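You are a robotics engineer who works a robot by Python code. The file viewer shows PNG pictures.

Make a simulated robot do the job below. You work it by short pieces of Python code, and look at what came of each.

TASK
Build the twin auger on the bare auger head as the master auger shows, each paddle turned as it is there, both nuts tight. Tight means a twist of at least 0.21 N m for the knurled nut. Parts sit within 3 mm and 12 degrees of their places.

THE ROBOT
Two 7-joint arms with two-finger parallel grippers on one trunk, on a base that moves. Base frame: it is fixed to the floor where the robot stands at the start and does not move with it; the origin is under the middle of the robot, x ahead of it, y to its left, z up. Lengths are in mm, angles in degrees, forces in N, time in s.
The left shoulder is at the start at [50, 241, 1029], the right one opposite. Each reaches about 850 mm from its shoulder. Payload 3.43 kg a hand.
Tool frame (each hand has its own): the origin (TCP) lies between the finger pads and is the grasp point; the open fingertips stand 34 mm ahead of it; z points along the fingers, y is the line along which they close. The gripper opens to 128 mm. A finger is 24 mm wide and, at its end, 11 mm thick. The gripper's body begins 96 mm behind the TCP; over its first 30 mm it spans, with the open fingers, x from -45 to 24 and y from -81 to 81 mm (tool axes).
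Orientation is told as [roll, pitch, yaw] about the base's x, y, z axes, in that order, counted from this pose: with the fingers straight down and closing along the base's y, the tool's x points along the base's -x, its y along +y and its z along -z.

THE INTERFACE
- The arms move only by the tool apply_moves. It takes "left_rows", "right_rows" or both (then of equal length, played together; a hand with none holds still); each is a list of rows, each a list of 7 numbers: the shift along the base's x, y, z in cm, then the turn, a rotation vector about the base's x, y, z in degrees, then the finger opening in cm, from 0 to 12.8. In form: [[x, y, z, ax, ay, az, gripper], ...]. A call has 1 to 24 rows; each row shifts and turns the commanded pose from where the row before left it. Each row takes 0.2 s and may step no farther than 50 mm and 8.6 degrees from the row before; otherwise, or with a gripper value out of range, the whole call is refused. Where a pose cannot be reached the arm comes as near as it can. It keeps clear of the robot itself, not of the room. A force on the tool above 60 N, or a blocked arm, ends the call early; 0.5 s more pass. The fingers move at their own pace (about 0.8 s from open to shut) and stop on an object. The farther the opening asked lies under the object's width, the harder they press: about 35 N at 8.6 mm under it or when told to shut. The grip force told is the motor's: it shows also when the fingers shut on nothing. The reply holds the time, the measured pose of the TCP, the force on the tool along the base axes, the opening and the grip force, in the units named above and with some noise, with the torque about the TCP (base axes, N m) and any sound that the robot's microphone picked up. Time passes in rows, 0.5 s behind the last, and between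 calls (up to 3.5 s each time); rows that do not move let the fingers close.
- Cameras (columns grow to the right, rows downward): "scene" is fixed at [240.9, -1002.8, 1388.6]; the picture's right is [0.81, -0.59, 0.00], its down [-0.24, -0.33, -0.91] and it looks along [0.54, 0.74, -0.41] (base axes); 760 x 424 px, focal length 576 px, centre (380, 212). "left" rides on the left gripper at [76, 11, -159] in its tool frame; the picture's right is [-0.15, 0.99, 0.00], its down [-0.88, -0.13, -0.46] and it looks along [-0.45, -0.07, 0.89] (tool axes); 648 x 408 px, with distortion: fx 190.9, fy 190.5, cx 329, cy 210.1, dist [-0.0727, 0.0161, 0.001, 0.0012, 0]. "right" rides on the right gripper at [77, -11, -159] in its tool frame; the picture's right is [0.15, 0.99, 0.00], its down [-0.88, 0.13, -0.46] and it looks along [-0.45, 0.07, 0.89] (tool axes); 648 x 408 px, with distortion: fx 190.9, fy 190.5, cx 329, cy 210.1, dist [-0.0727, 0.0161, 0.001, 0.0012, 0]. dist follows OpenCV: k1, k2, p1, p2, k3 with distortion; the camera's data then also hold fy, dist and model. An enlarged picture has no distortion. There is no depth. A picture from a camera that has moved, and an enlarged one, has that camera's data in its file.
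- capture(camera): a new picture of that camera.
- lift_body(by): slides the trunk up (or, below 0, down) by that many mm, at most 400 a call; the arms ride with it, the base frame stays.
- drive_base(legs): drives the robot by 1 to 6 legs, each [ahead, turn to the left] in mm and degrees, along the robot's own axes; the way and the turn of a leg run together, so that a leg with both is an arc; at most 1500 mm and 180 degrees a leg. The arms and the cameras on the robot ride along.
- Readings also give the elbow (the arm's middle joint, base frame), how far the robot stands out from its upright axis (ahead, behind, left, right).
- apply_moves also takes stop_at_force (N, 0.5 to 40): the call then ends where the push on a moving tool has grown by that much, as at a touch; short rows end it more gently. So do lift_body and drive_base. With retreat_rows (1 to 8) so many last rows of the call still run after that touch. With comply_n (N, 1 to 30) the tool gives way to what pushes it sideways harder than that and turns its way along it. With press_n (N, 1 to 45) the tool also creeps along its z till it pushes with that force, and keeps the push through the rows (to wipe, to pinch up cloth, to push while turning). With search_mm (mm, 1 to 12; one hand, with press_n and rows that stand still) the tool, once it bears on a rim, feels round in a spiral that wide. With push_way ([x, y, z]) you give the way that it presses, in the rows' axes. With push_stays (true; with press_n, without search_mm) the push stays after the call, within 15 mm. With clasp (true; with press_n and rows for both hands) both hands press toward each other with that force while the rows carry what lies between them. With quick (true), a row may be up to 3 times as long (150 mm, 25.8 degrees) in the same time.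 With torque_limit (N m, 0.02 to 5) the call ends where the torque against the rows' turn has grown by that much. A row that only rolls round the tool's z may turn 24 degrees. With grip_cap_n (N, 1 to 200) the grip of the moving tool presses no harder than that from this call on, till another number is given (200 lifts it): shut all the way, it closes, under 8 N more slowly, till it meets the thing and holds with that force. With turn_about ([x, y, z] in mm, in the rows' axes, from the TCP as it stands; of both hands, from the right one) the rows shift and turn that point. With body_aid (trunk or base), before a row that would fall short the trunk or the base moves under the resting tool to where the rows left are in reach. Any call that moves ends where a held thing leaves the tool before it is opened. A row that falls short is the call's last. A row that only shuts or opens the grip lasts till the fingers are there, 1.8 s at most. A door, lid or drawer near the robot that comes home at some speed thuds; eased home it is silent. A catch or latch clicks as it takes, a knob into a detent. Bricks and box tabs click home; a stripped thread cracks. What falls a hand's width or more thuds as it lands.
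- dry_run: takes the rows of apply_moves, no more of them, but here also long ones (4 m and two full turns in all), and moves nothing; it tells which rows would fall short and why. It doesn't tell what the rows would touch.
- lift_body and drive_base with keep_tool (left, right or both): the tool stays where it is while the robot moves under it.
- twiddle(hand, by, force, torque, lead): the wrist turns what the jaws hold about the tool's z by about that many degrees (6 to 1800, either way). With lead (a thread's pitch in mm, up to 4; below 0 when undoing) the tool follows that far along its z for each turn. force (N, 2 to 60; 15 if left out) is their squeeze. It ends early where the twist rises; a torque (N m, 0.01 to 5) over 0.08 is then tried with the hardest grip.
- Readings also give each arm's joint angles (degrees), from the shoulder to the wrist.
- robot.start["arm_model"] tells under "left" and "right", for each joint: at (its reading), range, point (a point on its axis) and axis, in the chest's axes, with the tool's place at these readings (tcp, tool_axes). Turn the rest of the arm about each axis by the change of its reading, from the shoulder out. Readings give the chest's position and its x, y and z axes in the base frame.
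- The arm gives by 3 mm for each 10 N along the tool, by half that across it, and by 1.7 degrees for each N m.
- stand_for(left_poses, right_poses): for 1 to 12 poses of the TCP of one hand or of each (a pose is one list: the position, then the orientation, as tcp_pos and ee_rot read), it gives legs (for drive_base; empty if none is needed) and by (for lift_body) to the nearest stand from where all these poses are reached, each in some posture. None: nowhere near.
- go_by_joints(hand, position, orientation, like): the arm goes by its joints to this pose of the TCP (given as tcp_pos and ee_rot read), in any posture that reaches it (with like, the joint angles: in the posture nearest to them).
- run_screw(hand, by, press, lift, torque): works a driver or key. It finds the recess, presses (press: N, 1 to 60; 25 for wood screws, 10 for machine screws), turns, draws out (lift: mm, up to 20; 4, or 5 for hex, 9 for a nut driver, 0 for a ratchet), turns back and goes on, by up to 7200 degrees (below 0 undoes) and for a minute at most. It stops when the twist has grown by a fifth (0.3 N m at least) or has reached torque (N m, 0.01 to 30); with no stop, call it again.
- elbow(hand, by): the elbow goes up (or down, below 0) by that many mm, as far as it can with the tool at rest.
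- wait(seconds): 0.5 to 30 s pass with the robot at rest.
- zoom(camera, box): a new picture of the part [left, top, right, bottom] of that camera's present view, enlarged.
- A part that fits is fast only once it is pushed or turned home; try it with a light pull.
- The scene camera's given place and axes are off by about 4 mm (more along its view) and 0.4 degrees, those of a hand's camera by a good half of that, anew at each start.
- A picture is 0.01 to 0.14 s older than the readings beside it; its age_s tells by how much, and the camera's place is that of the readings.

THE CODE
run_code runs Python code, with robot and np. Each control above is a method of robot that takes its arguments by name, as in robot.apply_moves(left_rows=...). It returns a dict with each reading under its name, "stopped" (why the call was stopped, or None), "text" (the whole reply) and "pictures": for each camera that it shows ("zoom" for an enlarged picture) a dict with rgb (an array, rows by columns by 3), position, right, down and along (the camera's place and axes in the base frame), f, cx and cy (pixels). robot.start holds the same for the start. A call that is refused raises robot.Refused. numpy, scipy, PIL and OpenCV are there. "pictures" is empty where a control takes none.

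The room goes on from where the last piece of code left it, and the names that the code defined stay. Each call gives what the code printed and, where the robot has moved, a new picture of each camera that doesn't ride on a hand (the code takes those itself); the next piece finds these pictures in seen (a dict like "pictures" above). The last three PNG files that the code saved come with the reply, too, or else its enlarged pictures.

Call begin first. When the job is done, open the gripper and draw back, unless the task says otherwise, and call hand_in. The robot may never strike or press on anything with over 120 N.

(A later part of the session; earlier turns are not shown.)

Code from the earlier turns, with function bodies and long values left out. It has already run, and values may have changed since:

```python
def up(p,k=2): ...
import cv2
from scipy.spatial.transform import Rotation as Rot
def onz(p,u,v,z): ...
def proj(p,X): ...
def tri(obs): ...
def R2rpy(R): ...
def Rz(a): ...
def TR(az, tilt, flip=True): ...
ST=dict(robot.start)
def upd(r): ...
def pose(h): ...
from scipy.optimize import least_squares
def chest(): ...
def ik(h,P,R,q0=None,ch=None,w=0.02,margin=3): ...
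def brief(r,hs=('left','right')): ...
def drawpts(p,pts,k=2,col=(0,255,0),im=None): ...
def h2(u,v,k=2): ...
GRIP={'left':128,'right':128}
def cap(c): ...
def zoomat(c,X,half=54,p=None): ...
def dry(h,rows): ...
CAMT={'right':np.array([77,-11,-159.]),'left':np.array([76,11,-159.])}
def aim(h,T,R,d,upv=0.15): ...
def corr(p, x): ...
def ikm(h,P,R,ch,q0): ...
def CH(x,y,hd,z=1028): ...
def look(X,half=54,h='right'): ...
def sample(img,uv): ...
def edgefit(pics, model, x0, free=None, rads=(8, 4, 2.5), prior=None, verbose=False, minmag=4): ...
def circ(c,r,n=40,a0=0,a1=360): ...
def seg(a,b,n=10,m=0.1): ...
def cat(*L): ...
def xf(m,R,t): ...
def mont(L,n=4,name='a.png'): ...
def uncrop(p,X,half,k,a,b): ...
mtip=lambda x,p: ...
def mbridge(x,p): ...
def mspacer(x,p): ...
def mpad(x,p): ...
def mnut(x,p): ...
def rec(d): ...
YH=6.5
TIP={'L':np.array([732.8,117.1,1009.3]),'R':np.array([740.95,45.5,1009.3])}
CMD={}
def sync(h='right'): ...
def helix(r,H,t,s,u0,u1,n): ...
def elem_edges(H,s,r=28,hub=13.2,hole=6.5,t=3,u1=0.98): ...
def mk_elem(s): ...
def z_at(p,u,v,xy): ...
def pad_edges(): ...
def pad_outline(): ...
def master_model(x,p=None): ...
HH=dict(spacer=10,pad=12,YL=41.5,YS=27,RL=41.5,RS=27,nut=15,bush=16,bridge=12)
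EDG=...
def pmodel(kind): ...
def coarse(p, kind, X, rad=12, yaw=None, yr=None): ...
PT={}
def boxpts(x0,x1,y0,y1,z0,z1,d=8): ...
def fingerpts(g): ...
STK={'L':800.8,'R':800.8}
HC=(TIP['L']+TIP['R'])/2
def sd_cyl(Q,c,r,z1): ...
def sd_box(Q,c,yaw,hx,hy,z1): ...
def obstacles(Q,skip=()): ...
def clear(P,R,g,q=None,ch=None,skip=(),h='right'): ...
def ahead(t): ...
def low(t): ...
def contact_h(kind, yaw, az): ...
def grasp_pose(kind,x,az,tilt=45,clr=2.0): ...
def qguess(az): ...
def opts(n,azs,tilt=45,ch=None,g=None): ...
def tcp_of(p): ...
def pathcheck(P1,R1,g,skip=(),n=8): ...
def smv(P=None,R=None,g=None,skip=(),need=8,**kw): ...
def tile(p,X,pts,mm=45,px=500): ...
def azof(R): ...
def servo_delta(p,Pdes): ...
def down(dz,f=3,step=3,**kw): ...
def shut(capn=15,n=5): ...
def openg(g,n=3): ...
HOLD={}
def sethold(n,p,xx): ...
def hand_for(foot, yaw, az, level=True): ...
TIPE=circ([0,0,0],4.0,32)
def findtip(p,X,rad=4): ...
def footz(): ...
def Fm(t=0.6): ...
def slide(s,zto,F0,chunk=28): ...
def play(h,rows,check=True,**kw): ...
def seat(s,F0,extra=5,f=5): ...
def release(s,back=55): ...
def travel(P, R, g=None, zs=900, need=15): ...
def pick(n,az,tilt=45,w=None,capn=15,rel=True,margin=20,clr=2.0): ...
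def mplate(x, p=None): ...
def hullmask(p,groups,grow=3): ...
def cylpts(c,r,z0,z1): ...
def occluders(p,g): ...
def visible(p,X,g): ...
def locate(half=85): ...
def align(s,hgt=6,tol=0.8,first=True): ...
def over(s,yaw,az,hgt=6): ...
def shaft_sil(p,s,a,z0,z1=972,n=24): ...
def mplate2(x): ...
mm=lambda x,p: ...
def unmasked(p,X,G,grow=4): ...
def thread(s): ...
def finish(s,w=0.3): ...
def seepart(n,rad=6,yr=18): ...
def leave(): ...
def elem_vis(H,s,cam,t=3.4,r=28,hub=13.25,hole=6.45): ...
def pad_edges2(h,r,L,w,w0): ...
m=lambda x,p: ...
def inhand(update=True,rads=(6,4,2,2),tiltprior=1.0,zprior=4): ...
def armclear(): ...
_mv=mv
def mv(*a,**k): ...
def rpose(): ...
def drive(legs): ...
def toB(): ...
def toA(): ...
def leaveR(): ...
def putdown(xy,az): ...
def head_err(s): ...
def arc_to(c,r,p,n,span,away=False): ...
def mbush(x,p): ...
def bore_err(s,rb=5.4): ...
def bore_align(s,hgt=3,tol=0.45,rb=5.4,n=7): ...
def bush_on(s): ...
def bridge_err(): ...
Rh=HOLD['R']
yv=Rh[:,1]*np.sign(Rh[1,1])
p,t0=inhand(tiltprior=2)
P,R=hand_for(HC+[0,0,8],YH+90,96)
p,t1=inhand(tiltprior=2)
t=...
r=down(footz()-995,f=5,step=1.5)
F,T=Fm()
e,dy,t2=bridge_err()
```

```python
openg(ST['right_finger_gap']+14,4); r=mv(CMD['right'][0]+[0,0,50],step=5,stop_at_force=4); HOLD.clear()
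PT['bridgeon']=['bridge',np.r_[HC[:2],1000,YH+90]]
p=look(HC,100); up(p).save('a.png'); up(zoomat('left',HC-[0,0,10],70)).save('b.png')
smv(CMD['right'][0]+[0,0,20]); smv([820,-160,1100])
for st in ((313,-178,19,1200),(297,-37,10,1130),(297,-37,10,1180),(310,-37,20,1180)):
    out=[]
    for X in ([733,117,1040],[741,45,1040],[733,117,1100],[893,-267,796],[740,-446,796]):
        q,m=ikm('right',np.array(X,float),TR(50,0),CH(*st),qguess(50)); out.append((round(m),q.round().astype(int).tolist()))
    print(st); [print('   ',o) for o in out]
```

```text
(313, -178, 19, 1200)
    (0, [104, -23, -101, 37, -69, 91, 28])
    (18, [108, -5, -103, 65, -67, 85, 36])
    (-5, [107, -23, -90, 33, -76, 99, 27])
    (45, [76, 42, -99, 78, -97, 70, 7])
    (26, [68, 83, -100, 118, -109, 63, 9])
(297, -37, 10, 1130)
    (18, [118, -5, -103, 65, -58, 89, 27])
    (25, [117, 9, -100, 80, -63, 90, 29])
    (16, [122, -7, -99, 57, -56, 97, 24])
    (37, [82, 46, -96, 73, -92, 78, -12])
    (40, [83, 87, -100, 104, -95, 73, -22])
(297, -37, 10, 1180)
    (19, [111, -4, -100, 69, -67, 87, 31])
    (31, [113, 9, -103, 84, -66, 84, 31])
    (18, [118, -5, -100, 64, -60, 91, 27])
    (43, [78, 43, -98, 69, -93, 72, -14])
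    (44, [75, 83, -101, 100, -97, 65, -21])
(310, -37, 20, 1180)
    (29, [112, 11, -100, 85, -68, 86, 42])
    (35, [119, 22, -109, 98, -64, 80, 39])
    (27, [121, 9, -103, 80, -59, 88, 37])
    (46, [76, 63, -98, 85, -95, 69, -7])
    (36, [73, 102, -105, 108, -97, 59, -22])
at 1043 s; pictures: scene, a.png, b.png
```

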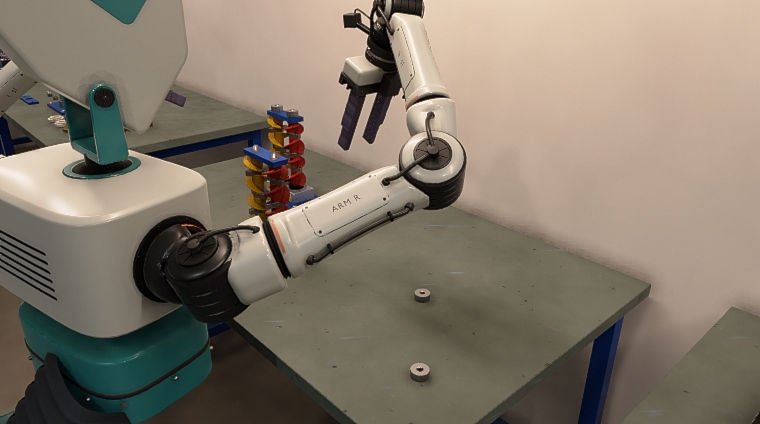

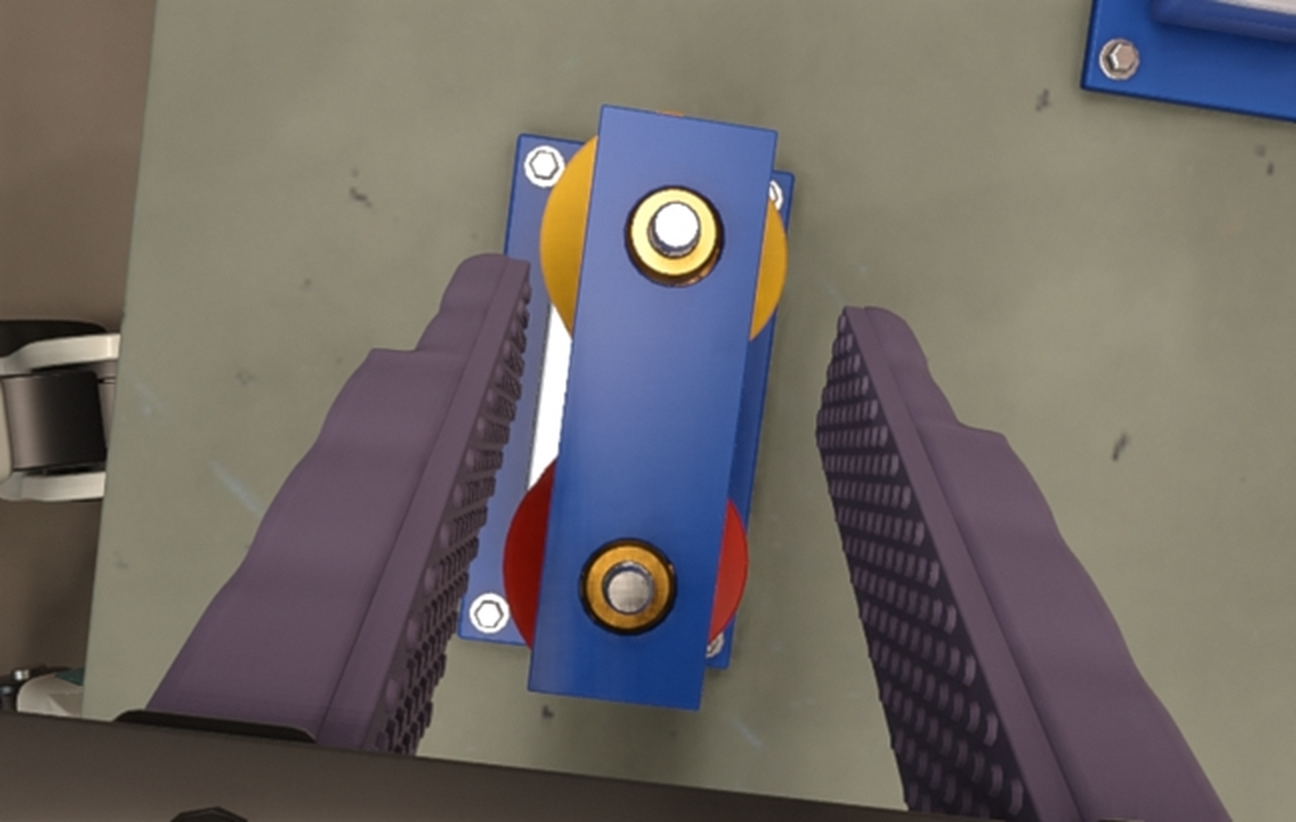

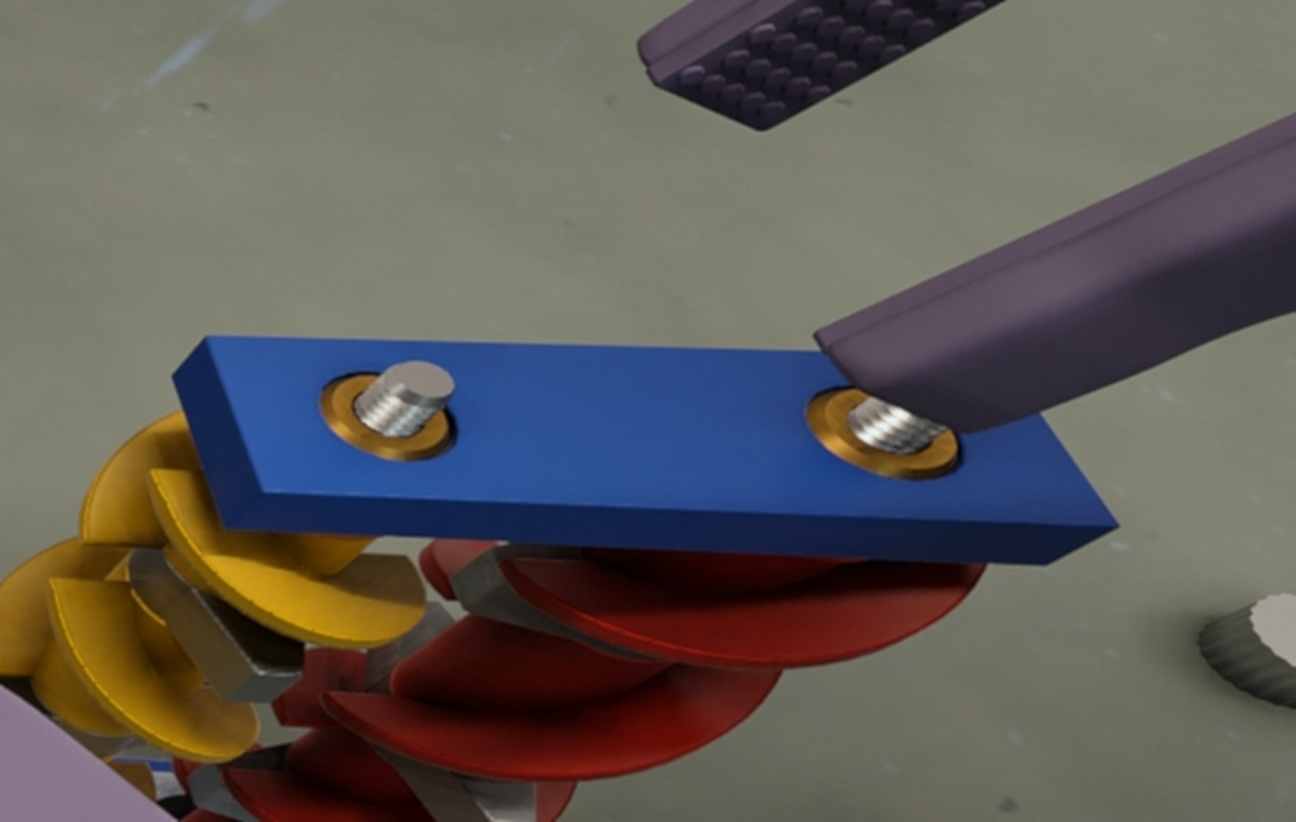

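```python
r=smv([820,-300,1100],TR(70,20))
r=upd(robot.lift_body(by=150)); sync(); print(r['stopped'],r['chest position'],r['left_tcp_pos'],r['left_elbow'],r['right_tcp_pos'],r['right_elbow'])
x,y,h=rpose(); r=drive([[-60,0],[0,-35-h],[-260,0]])
x,y,h=rpose(); hd=np.degrees(np.arctan2(-37-y,312-x)); d=np.hypot(-37-y,312-x); print(hd,d)
r=drive([[0,hd-h],[d,0],[0,20-hd]]); brief(r)
```

```text
None [313.4, -178.0, 1171.5] [593.1, 343.8, 1247.8] [184.6, 360.5, 1178.0] [817.7, -301.9, 1248.2] [671.1, -569.6, 1276.1]
drove [ 45.3 -48.1 -35.3] stop None hand [237.4, -532.2, 1250.2] edge gap 352
2.3832632752551737 266.930889932207
drove [299.1 -38.7  19.9] stop None hand [805.7, -157.0, 1248.9] edge gap 99
t 1056.5 stop=None
 l P [574.6, 486.1, 1248.6] rot [0.2, 59.7, -160.0] F [0.1, -0.7, 1.0] T [0.04, -0.02, 0.03] gap 127.8 gf 0.1 q [141, 92, -94, 126, -97, 80, 35]
 r P [805.7, -157.0, 1248.9] rot [0.0, 19.8, -109.2] F [-0.1, -0.2, -0.4] T [0.04, 0.02, 0.01] gap 49.6 gf 0.0 q [121, 56, -75, 90, -66, 110, -6]
at 1056 s; pictures: scene
```

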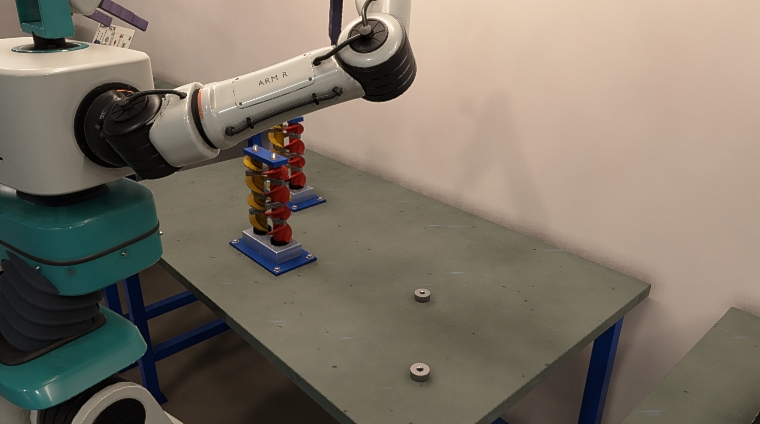

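```python
ql=np.array(ST['left_joint angles'])
for P,az,t in (([640,260,960],-45,85),([660,260,975],-25,80),([680,250,990],-20,75),([670,250,990],-35,75)):
    R=TR(az,t); q,m=ikm('left',np.array(P,float),R,chest(),ql); cam=np.array(P)+R@CAMT['left']
    print(P,az,t,round(m),q.round(),'cam',cam.round(),np.linalg.norm(cam-TIP['L']).round(),clear(np.array(P,float),R,128,q,h='left'))
r=smv([850,-240,1000],TR(50,24))
X=PT['nut1'][1][:3]; NV=[]
for az,tilt in ((50,24),(50,50),(50,0)):
    R=TR(az,tilt); r=smv(aim('right',X,R,245,0.1),R,g=56); NV.append(look(X-[0,0,6]))
mont([tile(p,X-[0,0,6],None,28,560) for p in NV],3,'a.png'); brief(r,['right'])
```

```text
[640, 260, 960] -45 85 29 [  19.   75.  -49.  115.   -1.   30. -122.] cam [ 525.  360. 1050.] 322.0 (106, 'bridgeon')
[660, 260, 975] -25 80 12 [  74.   80. -110.  132.  -73.  -19.  -41.] cam [ 525.  311. 1077.] 292.0 (64, 'bridgeon')
[680, 250, 990] -20 75 8 [  72.   76. -100.  136.  -22.  -23.  -85.] cam [ 550.  285. 1105.] 266.0 (37, 'bridgeon')
[670, 250, 990] -35 75 17 [  88.   78. -115.  127. -131.   -6.   23.] cam [ 554.  318. 1105.] 285.0 (62, 'bridgeon')
t 1064.3 stop=None
 r P [895.7, -256.7, 846.0] rot [0.0, -0.1, -130.0] F [-1.4, -0.2, 1.3] T [-0.01, -0.03, 0.01] gap 56.8 gf 0.0 q [78, 62, -90, 85, -95, 79, -7]
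at 1064 s; pictures: scene, a.png
```

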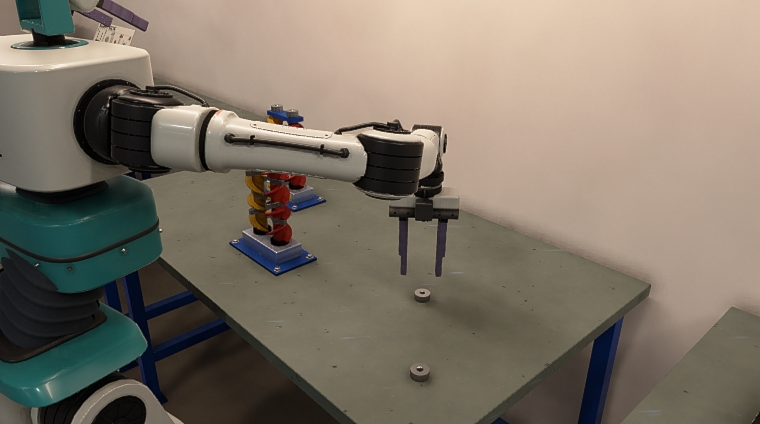

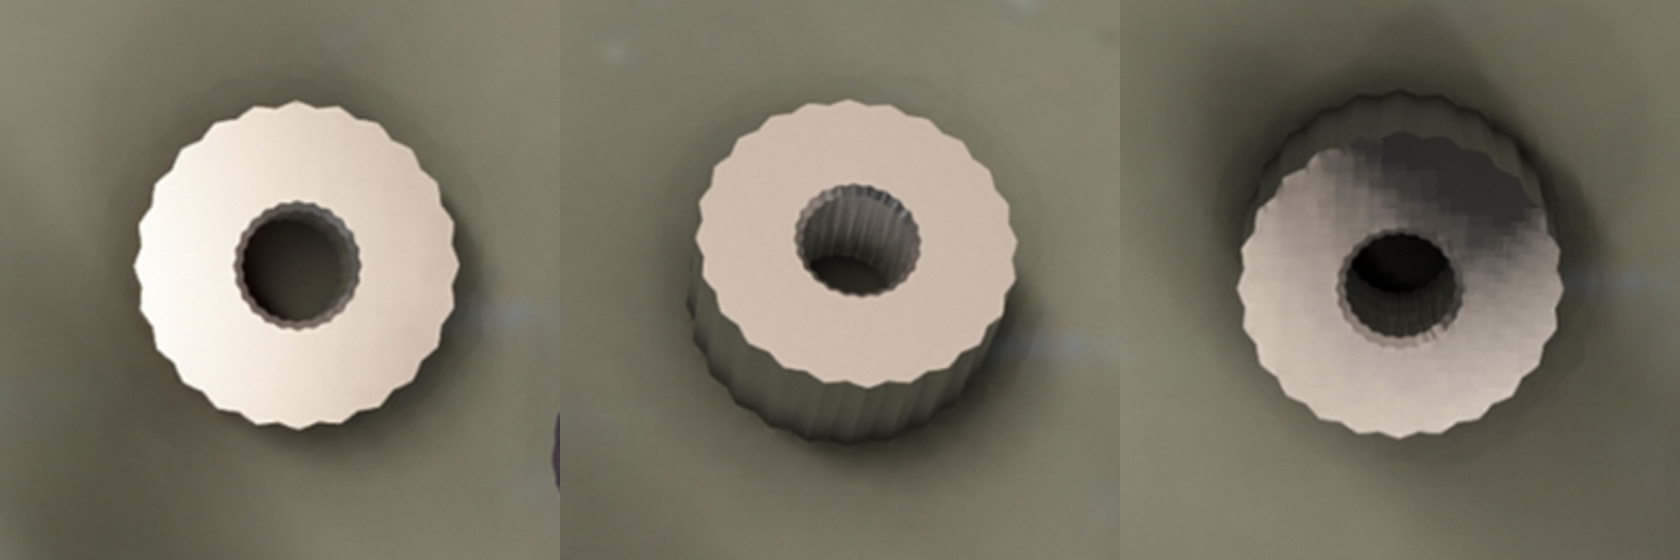

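```python
def mn(x,p):
    L=[circ(x[:3],x[3],48),circ(x[:3],x[4],24)]
    if p is not NV[0]: L.append(arc_to(np.r_[x[:2],x[5]],x[3],p,24,50))
    return cat(*L)
obs=[]
for p,(a,b) in zip(NV,((297,265),(298,240),(280,288))):
    hf=int(28*p['f']/((X-[0,0,6]-p['position'])@p['along'])); obs.append(uncrop(p,X-[0,0,6],hf,280/hf,a,b))
print(tri(obs))
for p,o in zip(NV,obs):
    x,q=edgefit([p],mn,np.r_[onz(*o,774),15.7,6.0,760],[0,1,3,4,5] if p is not NV[0] else [0,1,3,4],rads=(5,3,3)); print(x,q)
sync('left')
def lmv(P,R):
    P0,Ra=CMD['left']; q=np.array(ST['left_joint angles']); rv=Rot.from_matrix(R@Ra.T).as_rotvec(); w=(999,'')
    for a in np.linspace(0,1,10)[1:]:
        Pp=P0+(np.array(P)-P0)*a; Rp=Rot.from_rotvec(rv*a).as_matrix()@Ra; q,_,_=ik('left',Pp,Rp,q); w=min(w,clear(Pp,Rp,128,q,h='left'))
    print('left clear',w)
    if w[0]<40: raise RuntimeError('near')
    r=_mv(P,R,h='left'); brief(r,['left']); print(r['left_elbow']); return r
for P,az,t in (([640,330,1120],-30,65),([630,270,1010],-40,70)):
    try: lmv(P,TR(az,t))
    except RuntimeError as e: print(e); break
up(cap('left')).save('a.png'); up(zoomat('left',HC-[0,0,5],54)).save('b.png')
```

```text
(array([ 893.64, -268.27,  775.07]), [0.5, 0.4, 0.9])
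[ 894.11 -268.64  774.     15.51    6.22  760.  ] 0.6666666666666666
[ 894.41 -268.05  774.     15.56    6.23  759.46] 0.6875
[ 892.87 -267.9   774.     15.61    5.38  760.72] 0.5833333333333334
left clear (172, 'bridgeon')
t 1066.6 stop=None
 l P [639.6, 330.8, 1119.6] rot [0.8, 65.3, 150.9] F [-0.7, -0.2, 0.3] T [-0.01, 0.01, 0.03] gap 127.8 gf 0.1 q [123, 93, -113, 128, -63, 36, -24]
[167.9, 499.1, 1170.6]
left clear (113, 'bridgeon')
t 1068.0 stop=None
 l P [631.8, 269.8, 1009.9] rot [0.1, 70.0, 140.5] F [0.1, 0.1, 0.5] T [0.01, 0.02, 0.02] gap 127.8 gf 0.1 q [107, 88, -126, 129, -32, 17, -75]
[186.2, 507.6, 1171.2]
at 1068 s; pictures: scene, a.png, b.png
```

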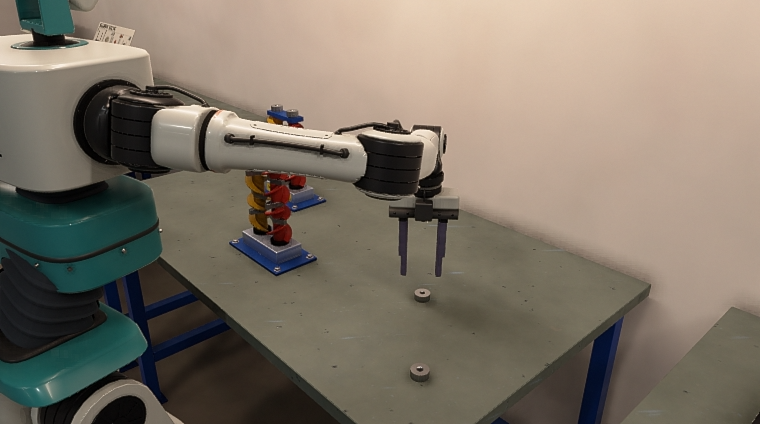

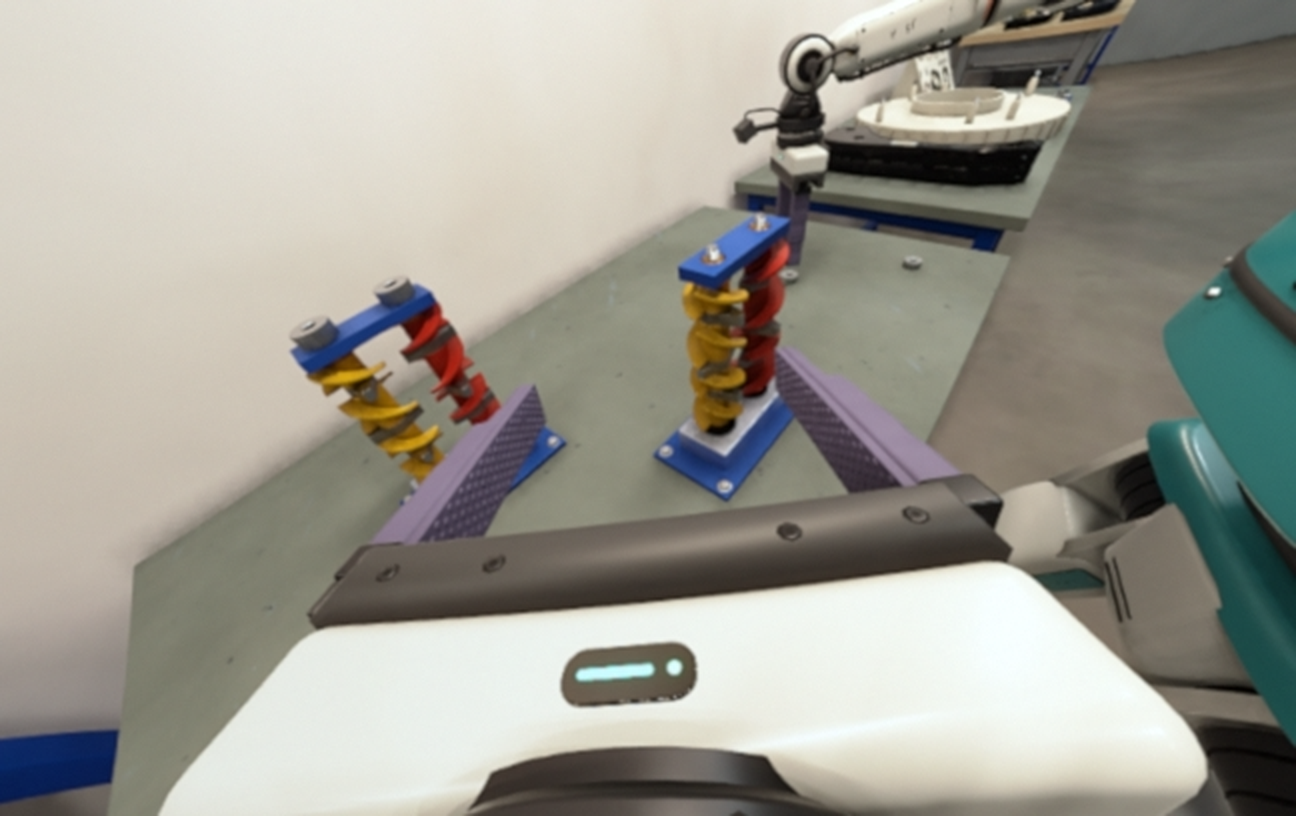

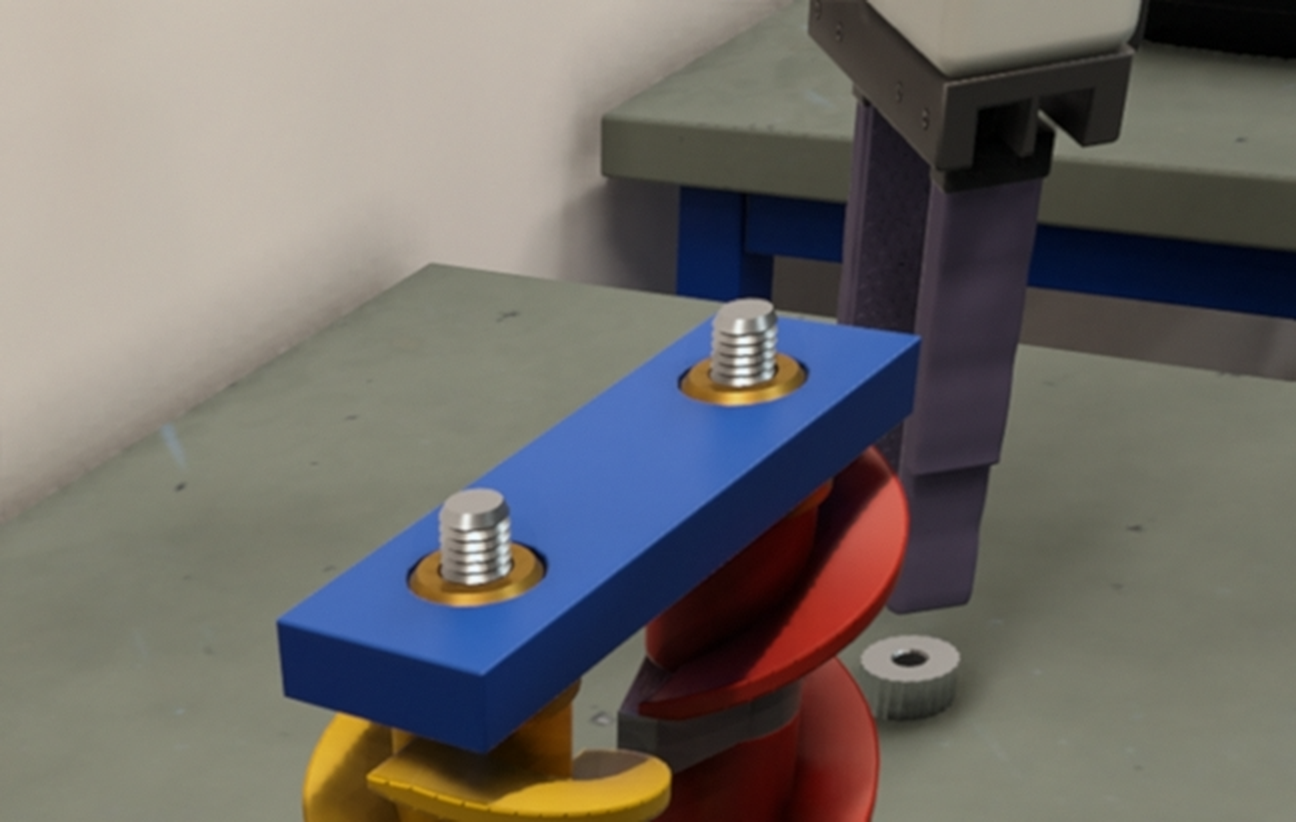

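```python
LREF=zoomat('left',HC-[0,0,5],54)
HH['nut']=14.5
for n in ('nut1','nut2'): PT[n][1][2]=774.5
EDG['nut']=cat(circ([0,0,0],15.5,48),circ([0,0,0],6.2,24))
def ahead(t): return 0 if t==0 else 34*np.sin(np.radians(t))-12*np.cos(np.radians(t))
def seepart(n,rad=6,yr=18):
    k,x=PT[n]; z0=x[2]; p=look(x[:3]-[0,0,HH[k]/3],54)
    xx,sc=coarse(p,k,x[:3],rad,0,0)
    xx,q=edgefit([p],pmodel(k),xx,[0,1],rads=(5,4,3),minmag=2.5)
    print(n,'seen',xx,'shift',xx-x,'score %.2f %.2f'%(sc,q)); q=max(q,sc*0.85)
    if q>0.45: PT[n][1]=np.r_[xx[:2],z0,xx[3]]
    return p,tile(p,xx[:3],pmodel(k)(xx,None)[0],35),q,xx
pick('nut1',60,tilt=0,w=31.5,margin=14,clr=3.0,capn=15)
print(HOLD['t'],HOLD['R'])
```

```text
nut1 seen [ 892.99 -267.21  774.5     0.  ] shift [0.58 1.84 0.   0.  ] score 0.67 0.58
nut1 seen [ 893.75 -267.97  774.5     0.  ] shift [ 0.75 -0.75  0.    0.  ] score 0.76 0.38
nut1 seen [ 893.46 -265.69  774.5     0.  ] shift [-0.29  2.27  0.    0.  ] score 0.82 0.57
left to go [0.81 0.47 1.73]
grip 29.2 12.3 [1.1, -0.4, 0.0]
nut1 seen [ 892.93 -265.44  774.5     0.  ] shift [-0.53  0.26  0.    0.  ] score 0.74 0.71
in hand: change [-0.03  0.02  0.02  0.   -0.15 -0.08] q 0.57 lean [0.16 0.08]
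weight [-0.4  0.1 -0.3] gap 29.2
[ 0.66  0.69 20.76] [[ 0.5   0.87  0.01]
 [ 0.87 -0.5   0.  ]
 [ 0.01  0.   -1.  ]]
at 1079 s; pictures: scene, a.png
```

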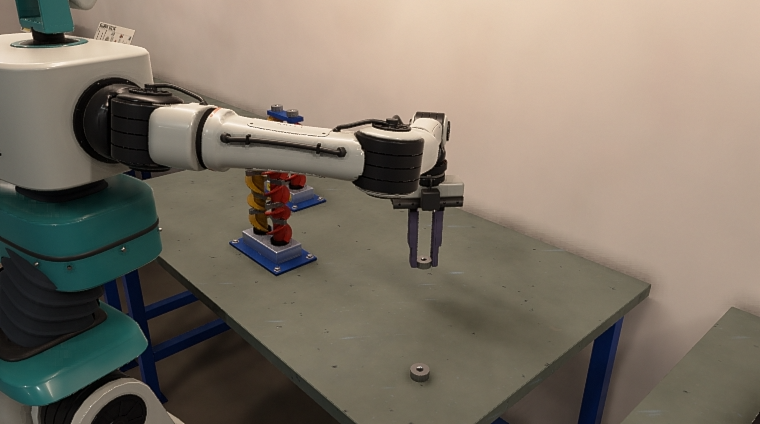

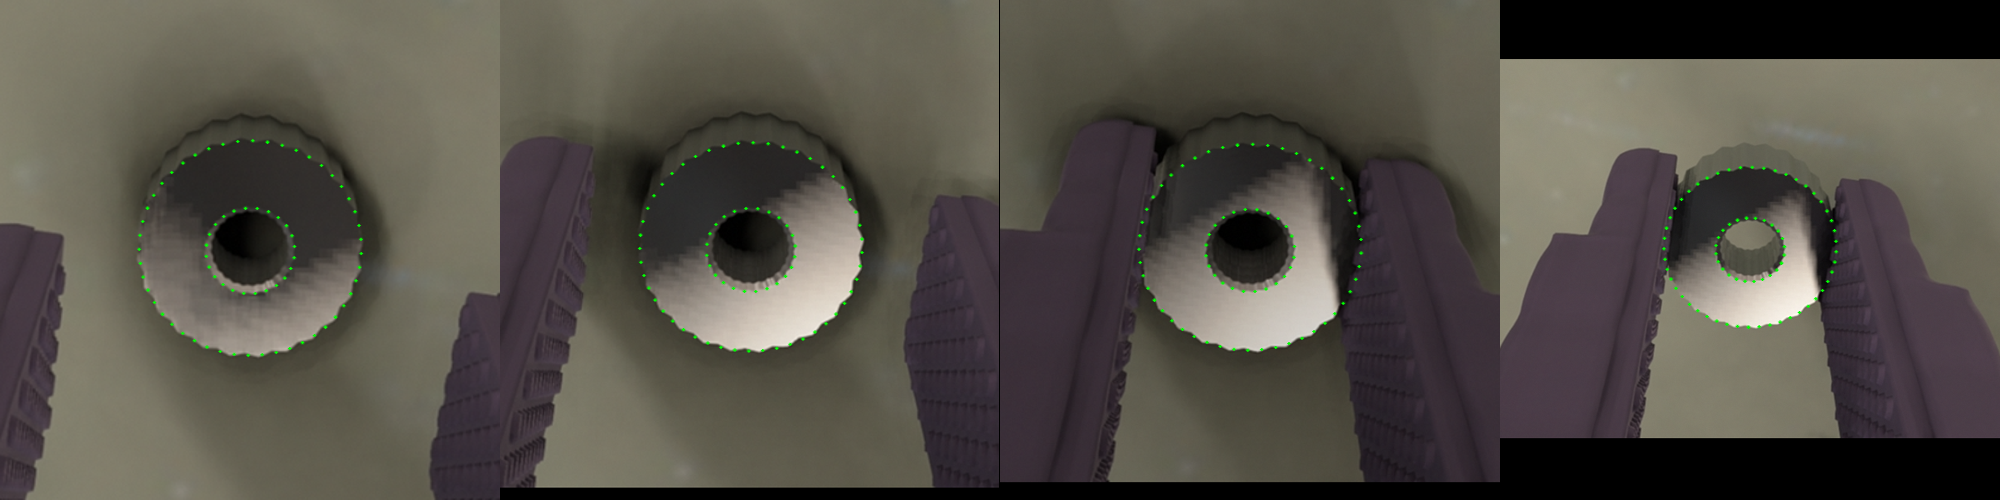

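```python
def nut_over(s,az):
    HOLD['R']=np.diag([1.,-1,-1]); P,R=CMD['right']; R=TR(azof(R),0); smv(np.r_[P[:2],950],R)
    R=TR(az,0); f=HOLD['t']+[0,0,HH['nut']]; P=TIP[s]+[0,0,40]-R@f
    smv([820,-130,1085],TR((az+60)/2,0)); smv(P,R); r=smv(P-[0,0,32],step=8,need=4); print(np.round(r['right_joint angles']))
def nut_err(s):
    o='L' if s=='R' else 'R'; P,R=pose('right'); p=look(TIP[o]); Pe,Re=tcp_of(p); f=Pe+Re@(HOLD['t']+[0,0,HH['nut']])
    X,q=findtip(p,TIP[o]); e=f-(X-TIP[o])-TIP[s]; print('by other tip: foot-tip',e,'off',(X-TIP[o])[:2],'q %.2f'%q)
    return e,tile(p,X,TIPE[0]+X,15,250),q
nut_over('R',96)
e,t1,q=nut_err('R'); r=mv(CMD['right'][0]-e+[0,0,3],step=2,stop_at_force=3)
e,t1,q=nut_err('R'); e2,t2,q2=bore_err('R',5.2); mont([t1,t2]); up(zoomat('left',HC-[0,0,5],54)).save('b.png')
```

```text
[102.  24. -85.  95. -78.  99.  -3.]
by other tip: foot-tip [-1.45 -2.17  9.52] off [-0.5   1.42] q 1.00
by other tip: foot-tip [ 0.43 -0.64  1.77] off [0.82 0.49] q 1.00
bore: foot-tip [0.88 1.01 1.77] tip off [ 0.37 -1.16] score 0.25 q 0.80 n 10
at 1087 s; pictures: scene, a.png, b.png
```

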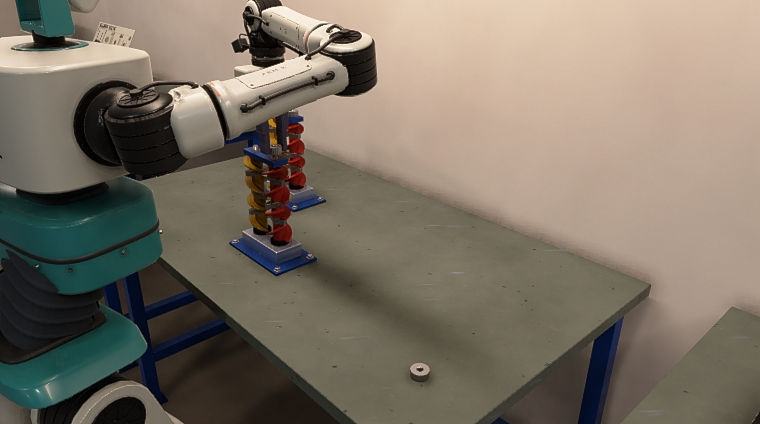

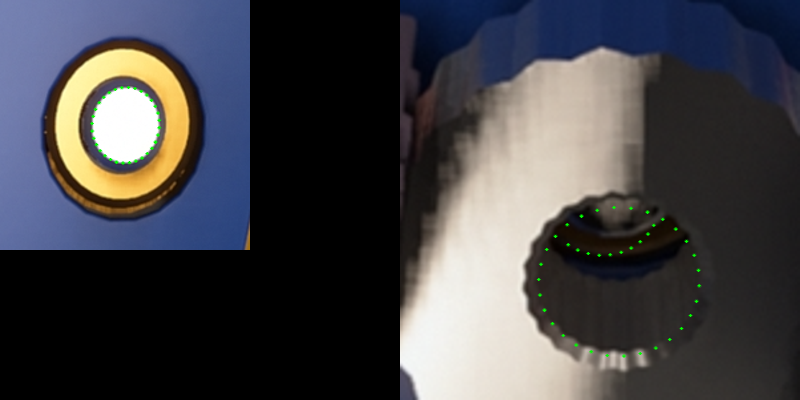

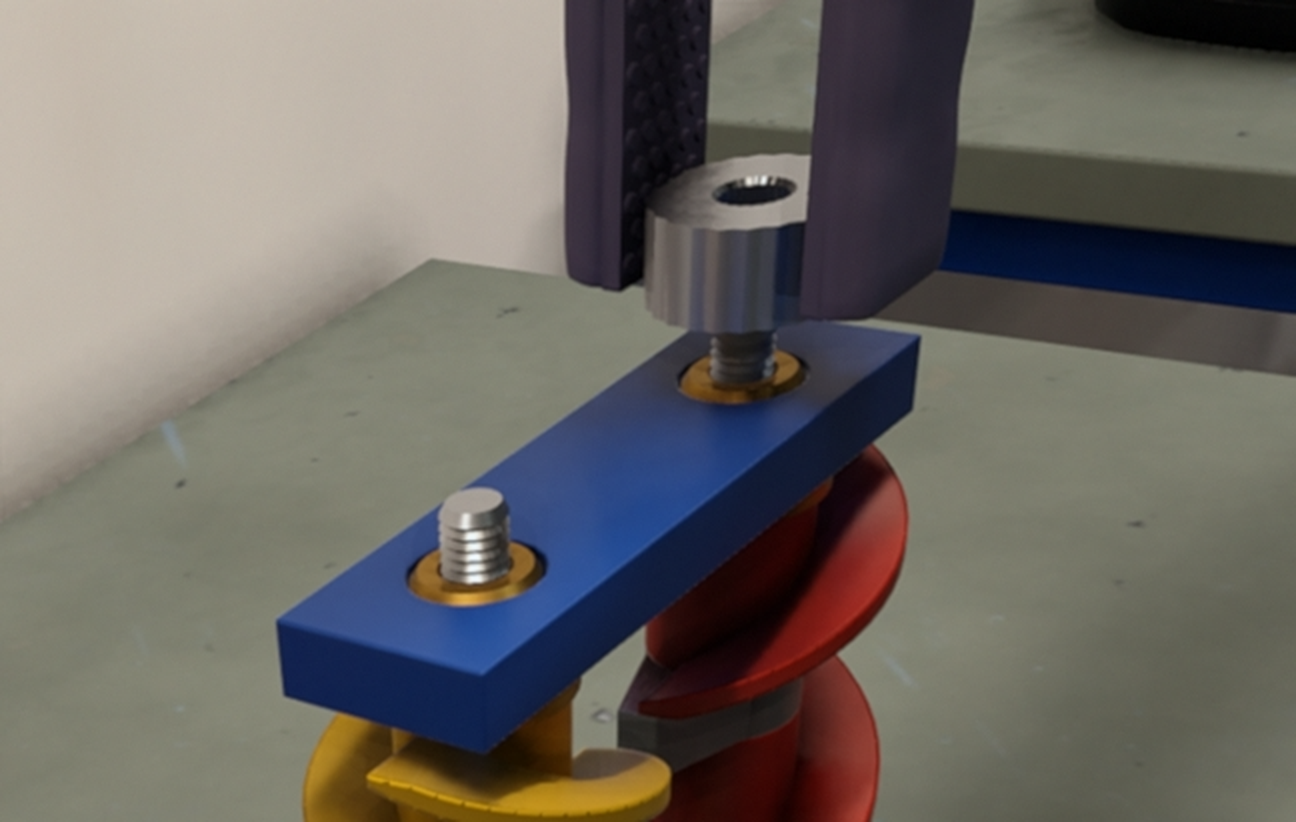

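```python
BR=xf(cat(seg([60,-18,0],[60,18,0],14),seg([60,18,0],[15,18,0],14),seg([60,-18,-12],[60,18,-12],14),seg([60,18,-12],[15,18,-12],14),seg([60,18,0],[60,18,-12],6)),Rz(YH+90),np.r_[HC[:2],999])
def lshift(p,x):
    q=dict(p); q['position']=np.array(p['position'])-x[0]*np.array(p['right'])-x[1]*np.array(p['down']); return q
# calibrate the left view on both tips, then remember where the bridge's near end shows
tp=[onz(LREF,*h2(475,502),1009.3),onz(LREF,*h2(745,311),1009.3)]; print(tp)
def ftips(x): return np.r_[proj(corr(LREF,x),TIP['L'])[0]-h2(475,502),proj(corr(LREF,x),TIP['R'])[0]-h2(745,311),x[:3]/3*0.5,x[3:]/0.3*0.5]
XL=least_squares(ftips,np.zeros(6)).x; print(XL,ftips(XL)[:4])
LC=corr(LREF,XL); xb0,q=edgefit([LC],lambda x,p:(BR[0]+x,BR[1]),np.zeros(3),rads=(6,4,2,2),prior=lambda y:np.tile(y*0.2,10)); print(xb0,q); BR=(BR[0]+xb0,BR[1])
def lview():
    p=corr(zoomat('left',HC-[0,0,5],54),XL); rt,dn=np.array(p['right']),np.array(p['down'])
    x,q=edgefit([p],lambda x,p:(BR[0]+x[0]*rt+x[1]*dn,BR[1]),np.zeros(2),rads=(8,4,2,2)); return lshift(p,x),x,q
def nutside(s,z0,rng=6):
    p,xs_,q0=lview(); d=TIP[s]-p['position']; lat=np.cross([0,0,1],d); lat/=np.linalg.norm(lat)
    E=cat(circ([0,0,0],6.2,32),arc_to(np.r_[0,0,0],15.5,{'position':-d},24,75)); im=cv2.GaussianBlur(p['rgb'].astype(np.float32),(0,0),0.9); best=(-1,)
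    for a in np.arange(-2.5,2.6,0.25):
        for z in np.arange(z0-rng,z0+rng,0.2):
            X=E[0]+np.r_[TIP[s][:2],z]+a*lat; uv=proj(p,X); t=proj(p,X+0.2*E[1])-uv; t/=np.linalg.norm(t,axis=1)[:,None]; nn=np.c_[-t[:,1],t[:,0]]
            g=np.linalg.norm(sample(im,uv+nn)-sample(im,uv-nn),axis=1); sc=(g/(g+20)).mean()
            if sc>best[0]: best=(sc,a,z)
    X=np.r_[TIP[s][:2],best[2]]+best[1]*lat
    print('side view: nut top z %.1f, aside %.2f along'%(best[2],best[1]),lat[:2],'score %.2f'%best[0],'(ref',xs_,'%.2f)'%q0)
    return best[2],tile(p,X-[0,0,8],E[0]+X,36,520)
z,t=nutside('R',1025); mont([t])
```

```text
[array([ 732.5 ,  121.16, 1009.3 ]), array([ 741.28,   49.75, 1009.3 ])]
[ 1.38 -1.56 -0.89 -0.04  0.09  0.24] [-0.08 -0.14  0.1   0.14]
[ 0.79 -0.71 -0.4 ] 0.5483870967741935
side view: nut top z 1026.0, aside -0.25 along [0.81 0.59] score 0.66 (ref [-0.15 -0.08] 0.50)
at 1087 s; pictures: a.png
```

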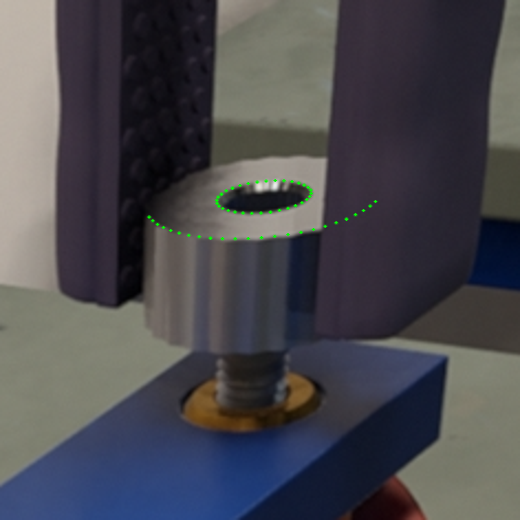

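```python
r=down(7,f=3,step=0.8); print(r['stopped']); F,T=Fm(); print(F,T,pose('right')[0]); z,t1=nutside('R',1023)
print([l for l in r['text'].split('\n') if 'allow' in l])
def roll(deg,step=12,g=0,**kw):
    n=int(np.ceil(abs(deg)/step)); r=play('right',[[0,0,0,0,0,-deg/n,g/10]]*n,**kw); sync(); brief(r,['right'])
    for l in r['text'].split('\n'):
        if not l.startswith(('left_','right_','t:','trunk','robot x','stands','chest')): print('   >',l)
    return r
print(dry('right',[[0,0,0,0,0,130,0]])); 
r=roll(-120,8,press_n=4,torque_limit=0.15); z,t2=nutside('R',1023); mont([t1,t2])
```

```text
stopped in row 7 (right hand): the force on the tool changed by as much as was asked; the commanded pose now lies on the row's line, as far along as the tool got
[-2.1  1.6  0.4] [0.08 0.08 0.  ] [ 742.1   46.2 1043. ]
side view: nut top z 1023.0, aside 0.50 along [0.81 0.59] score 0.65 (ref [-0.15 -0.02] 0.48)
["right joints allow a turn about the tool's z of: [180.0, -170.0]"]
every row is in reach
STOPPED stopped in row 5 (right hand): the torque grew by the amount asked; the commanded pose is now the measured one
t 1090.4 stop=stopped in row 5 (right hand): the torque grew by the amount asked; the commanded pose is now the measured one
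 r P [741.2, 43.2, 1040.9] rot [-0.1, 0.1, -59.7] F [1.6, -1.0, 0.2] T [0.0, -0.03, -0.04] gap 29.5 gf 16.3 q [100, 24, -84, 95, -80, 99, -28]
   > right joints allow a turn about the tool's z of: [200.0, -140.0]
   > stopped in row 5 (right hand): the torque grew by the amount asked; the commanded pose is now the measured one
side view: nut top z 1019.8, aside -0.25 along [0.81 0.59] score 0.80 (ref [ 0.12 -1.4 ] 0.58)
at 1090 s; pictures: scene, a.png
```

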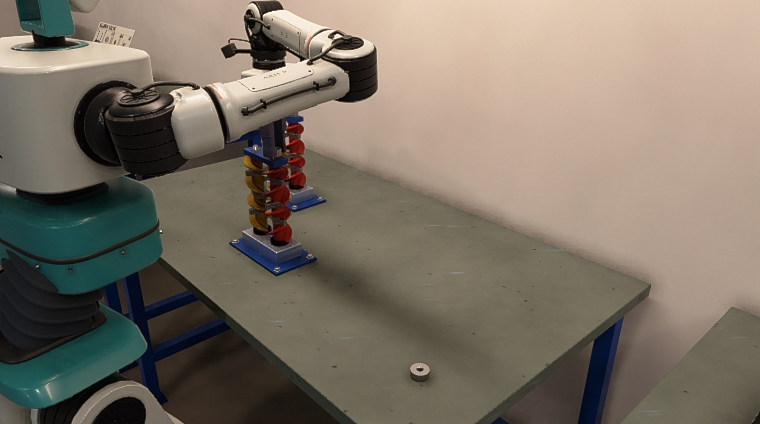

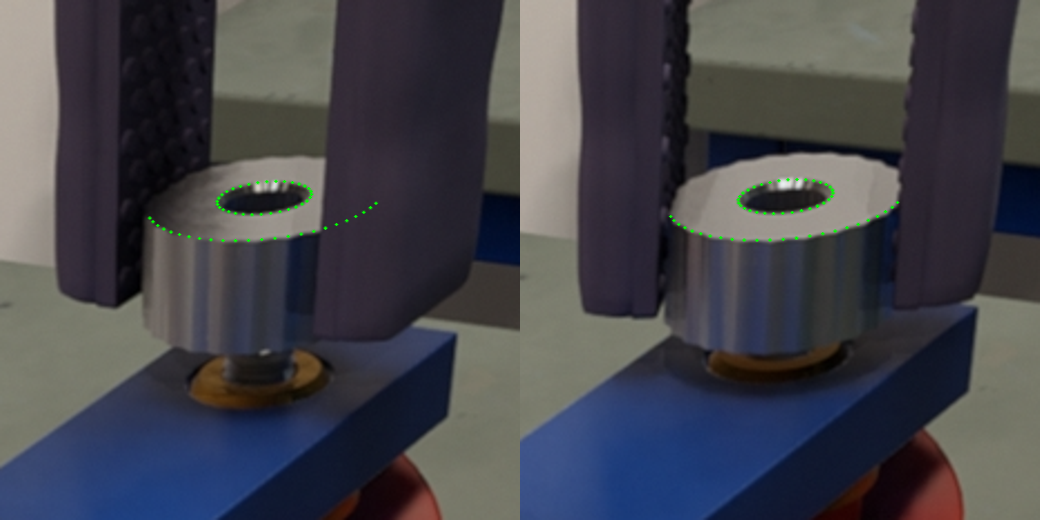

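```python
print(GRIP,HOLD,PT.get('nut2'))
r=robot.wait(seconds=0.5); print(r['text'])
```

```text
{'left': 128, 'right': 0} {'name': 'nut1', 'kind': 'nut', 't': array([ 0.66,  0.69, 20.76]), 'R': array([[ 1.,  0.,  0.],
       [ 0., -1.,  0.],
       [ 0.,  0., -1.]])} ['nut', array([ 740.55, -445.66,  774.5 ,    0.  ])]
t: 1091.0
left_tcp_pos: [632.0, 269.3, 1010.1]
left_ee_rot: [0.1, 69.9, 140.3]
left_contact_force: [-0.5, 0.1, 0.3]
left_mean force: [0.62, 0.19, -0.5]
left_wrist_torque: [-0.02, 0.0, 0.03]
left_finger_gap: 127.8
left_gripper_force: 0.0
left_joint angles: [107.1, 87.9, -125.6, 129.6, -33.1, 16.8, -73.4]
left_elbow: [183.1, 508.2, 1170.1]
right_tcp_pos: [741.2, 43.2, 1040.9]
right_ee_rot: [-0.1, 0.1, -59.7]
right_contact_force: [1.3, -2.9, -0.2]
right_mean force: [1.74, -1.84, 0.64]
right_wrist_torque: [-0.04, -0.02, 0.0]
right_finger_gap: 29.5
right_gripper_force: 13.0
right_joint angles: [99.9, 24.1, -83.9, 95.4, -79.8, 99.1, -27.9]
right_elbow: [738.8, -251.4, 1225.2]
trunk travel left (down, up): [-345.0, 56.0]
robot x, y, heading: [294.6, -38.9, 20.2]
stands out: [512.0, 280.0, 613.0, 410.0]
chest position: [300.1, -37.9, 1174.2]
chest axes: [[0.9402, 0.3405, -0.0001], [-0.3405, 0.9402, 0.0003], [0.0002, -0.0002, 1.0]]
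at 1091 s; pictures: scene
```

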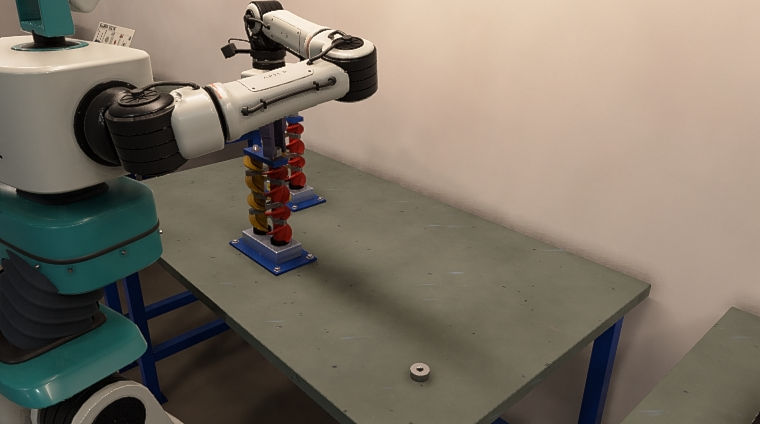

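```python
sync()
z,t0=nutside('R',1019)
r=roll(120,8,press_n=4,torque_limit=0.2)
z,t1=nutside('R',1019)
mont([t0,t1],2,'a.png')
```

```text
side view: nut top z 1019.8, aside -0.25 along [0.81 0.59] score 0.80 (ref [ 0.18 -1.46] 0.52)
t 1094.3 stop=None
 r P [740.0, 44.7, 1040.6] rot [-0.3, -0.1, -179.8] F [-2.4, 2.5, 2.5] T [-0.04, -0.02, 0.05] gap 28.3 gf 13.5 q [104, 24, -90, 96, -76, 95, 92]
   > right joints allow a turn about the tool's z of: [80.0, -260.0]
side view: nut top z 1019.4, aside -0.75 along [0.81 0.59] score 0.24 (ref [ 0.51 -2.01] 0.50)
at 1094 s; pictures: scene, a.png
```

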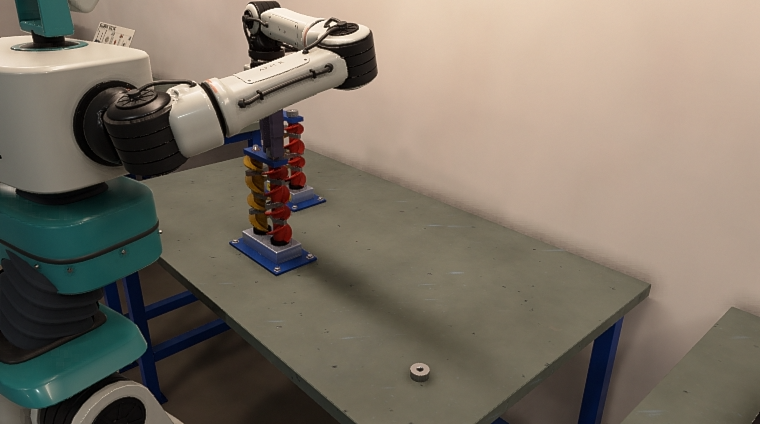

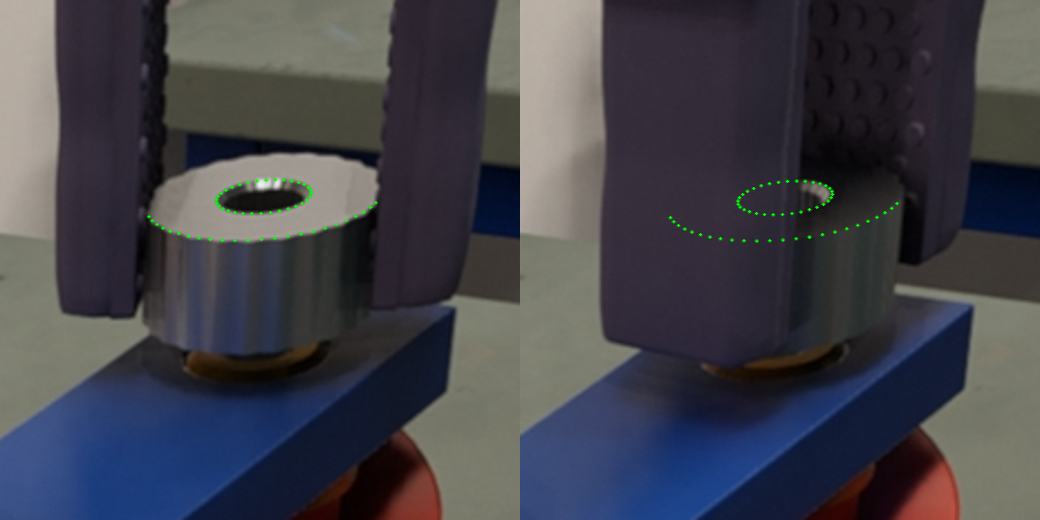

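```python
r=roll(60,8,press_n=4,torque_limit=0.2)
z,t1=nutside('R',1019)
print(Fm(1))
mont([t0,t1],2,'a.png')
```

```text
t 1096.3 stop=None
 r P [739.0, 47.0, 1039.1] rot [-0.5, -0.3, 120.0] F [-0.8, 4.2, 2.1] T [-0.02, 0.03, 0.03] gap 28.3 gf 14.0 q [107, 24, -93, 96, -74, 92, 151]
   > right joints allow a turn about the tool's z of: [20.0, -320.0]
side view: nut top z 1019.0, aside -0.50 along [0.81 0.59] score 0.77 (ref [ 0.51 -1.93] 0.50)
(array([-1.1,  4.2,  1.9]), array([-0.03,  0.05,  0.02]))
at 1097 s; pictures: scene, a.png
```

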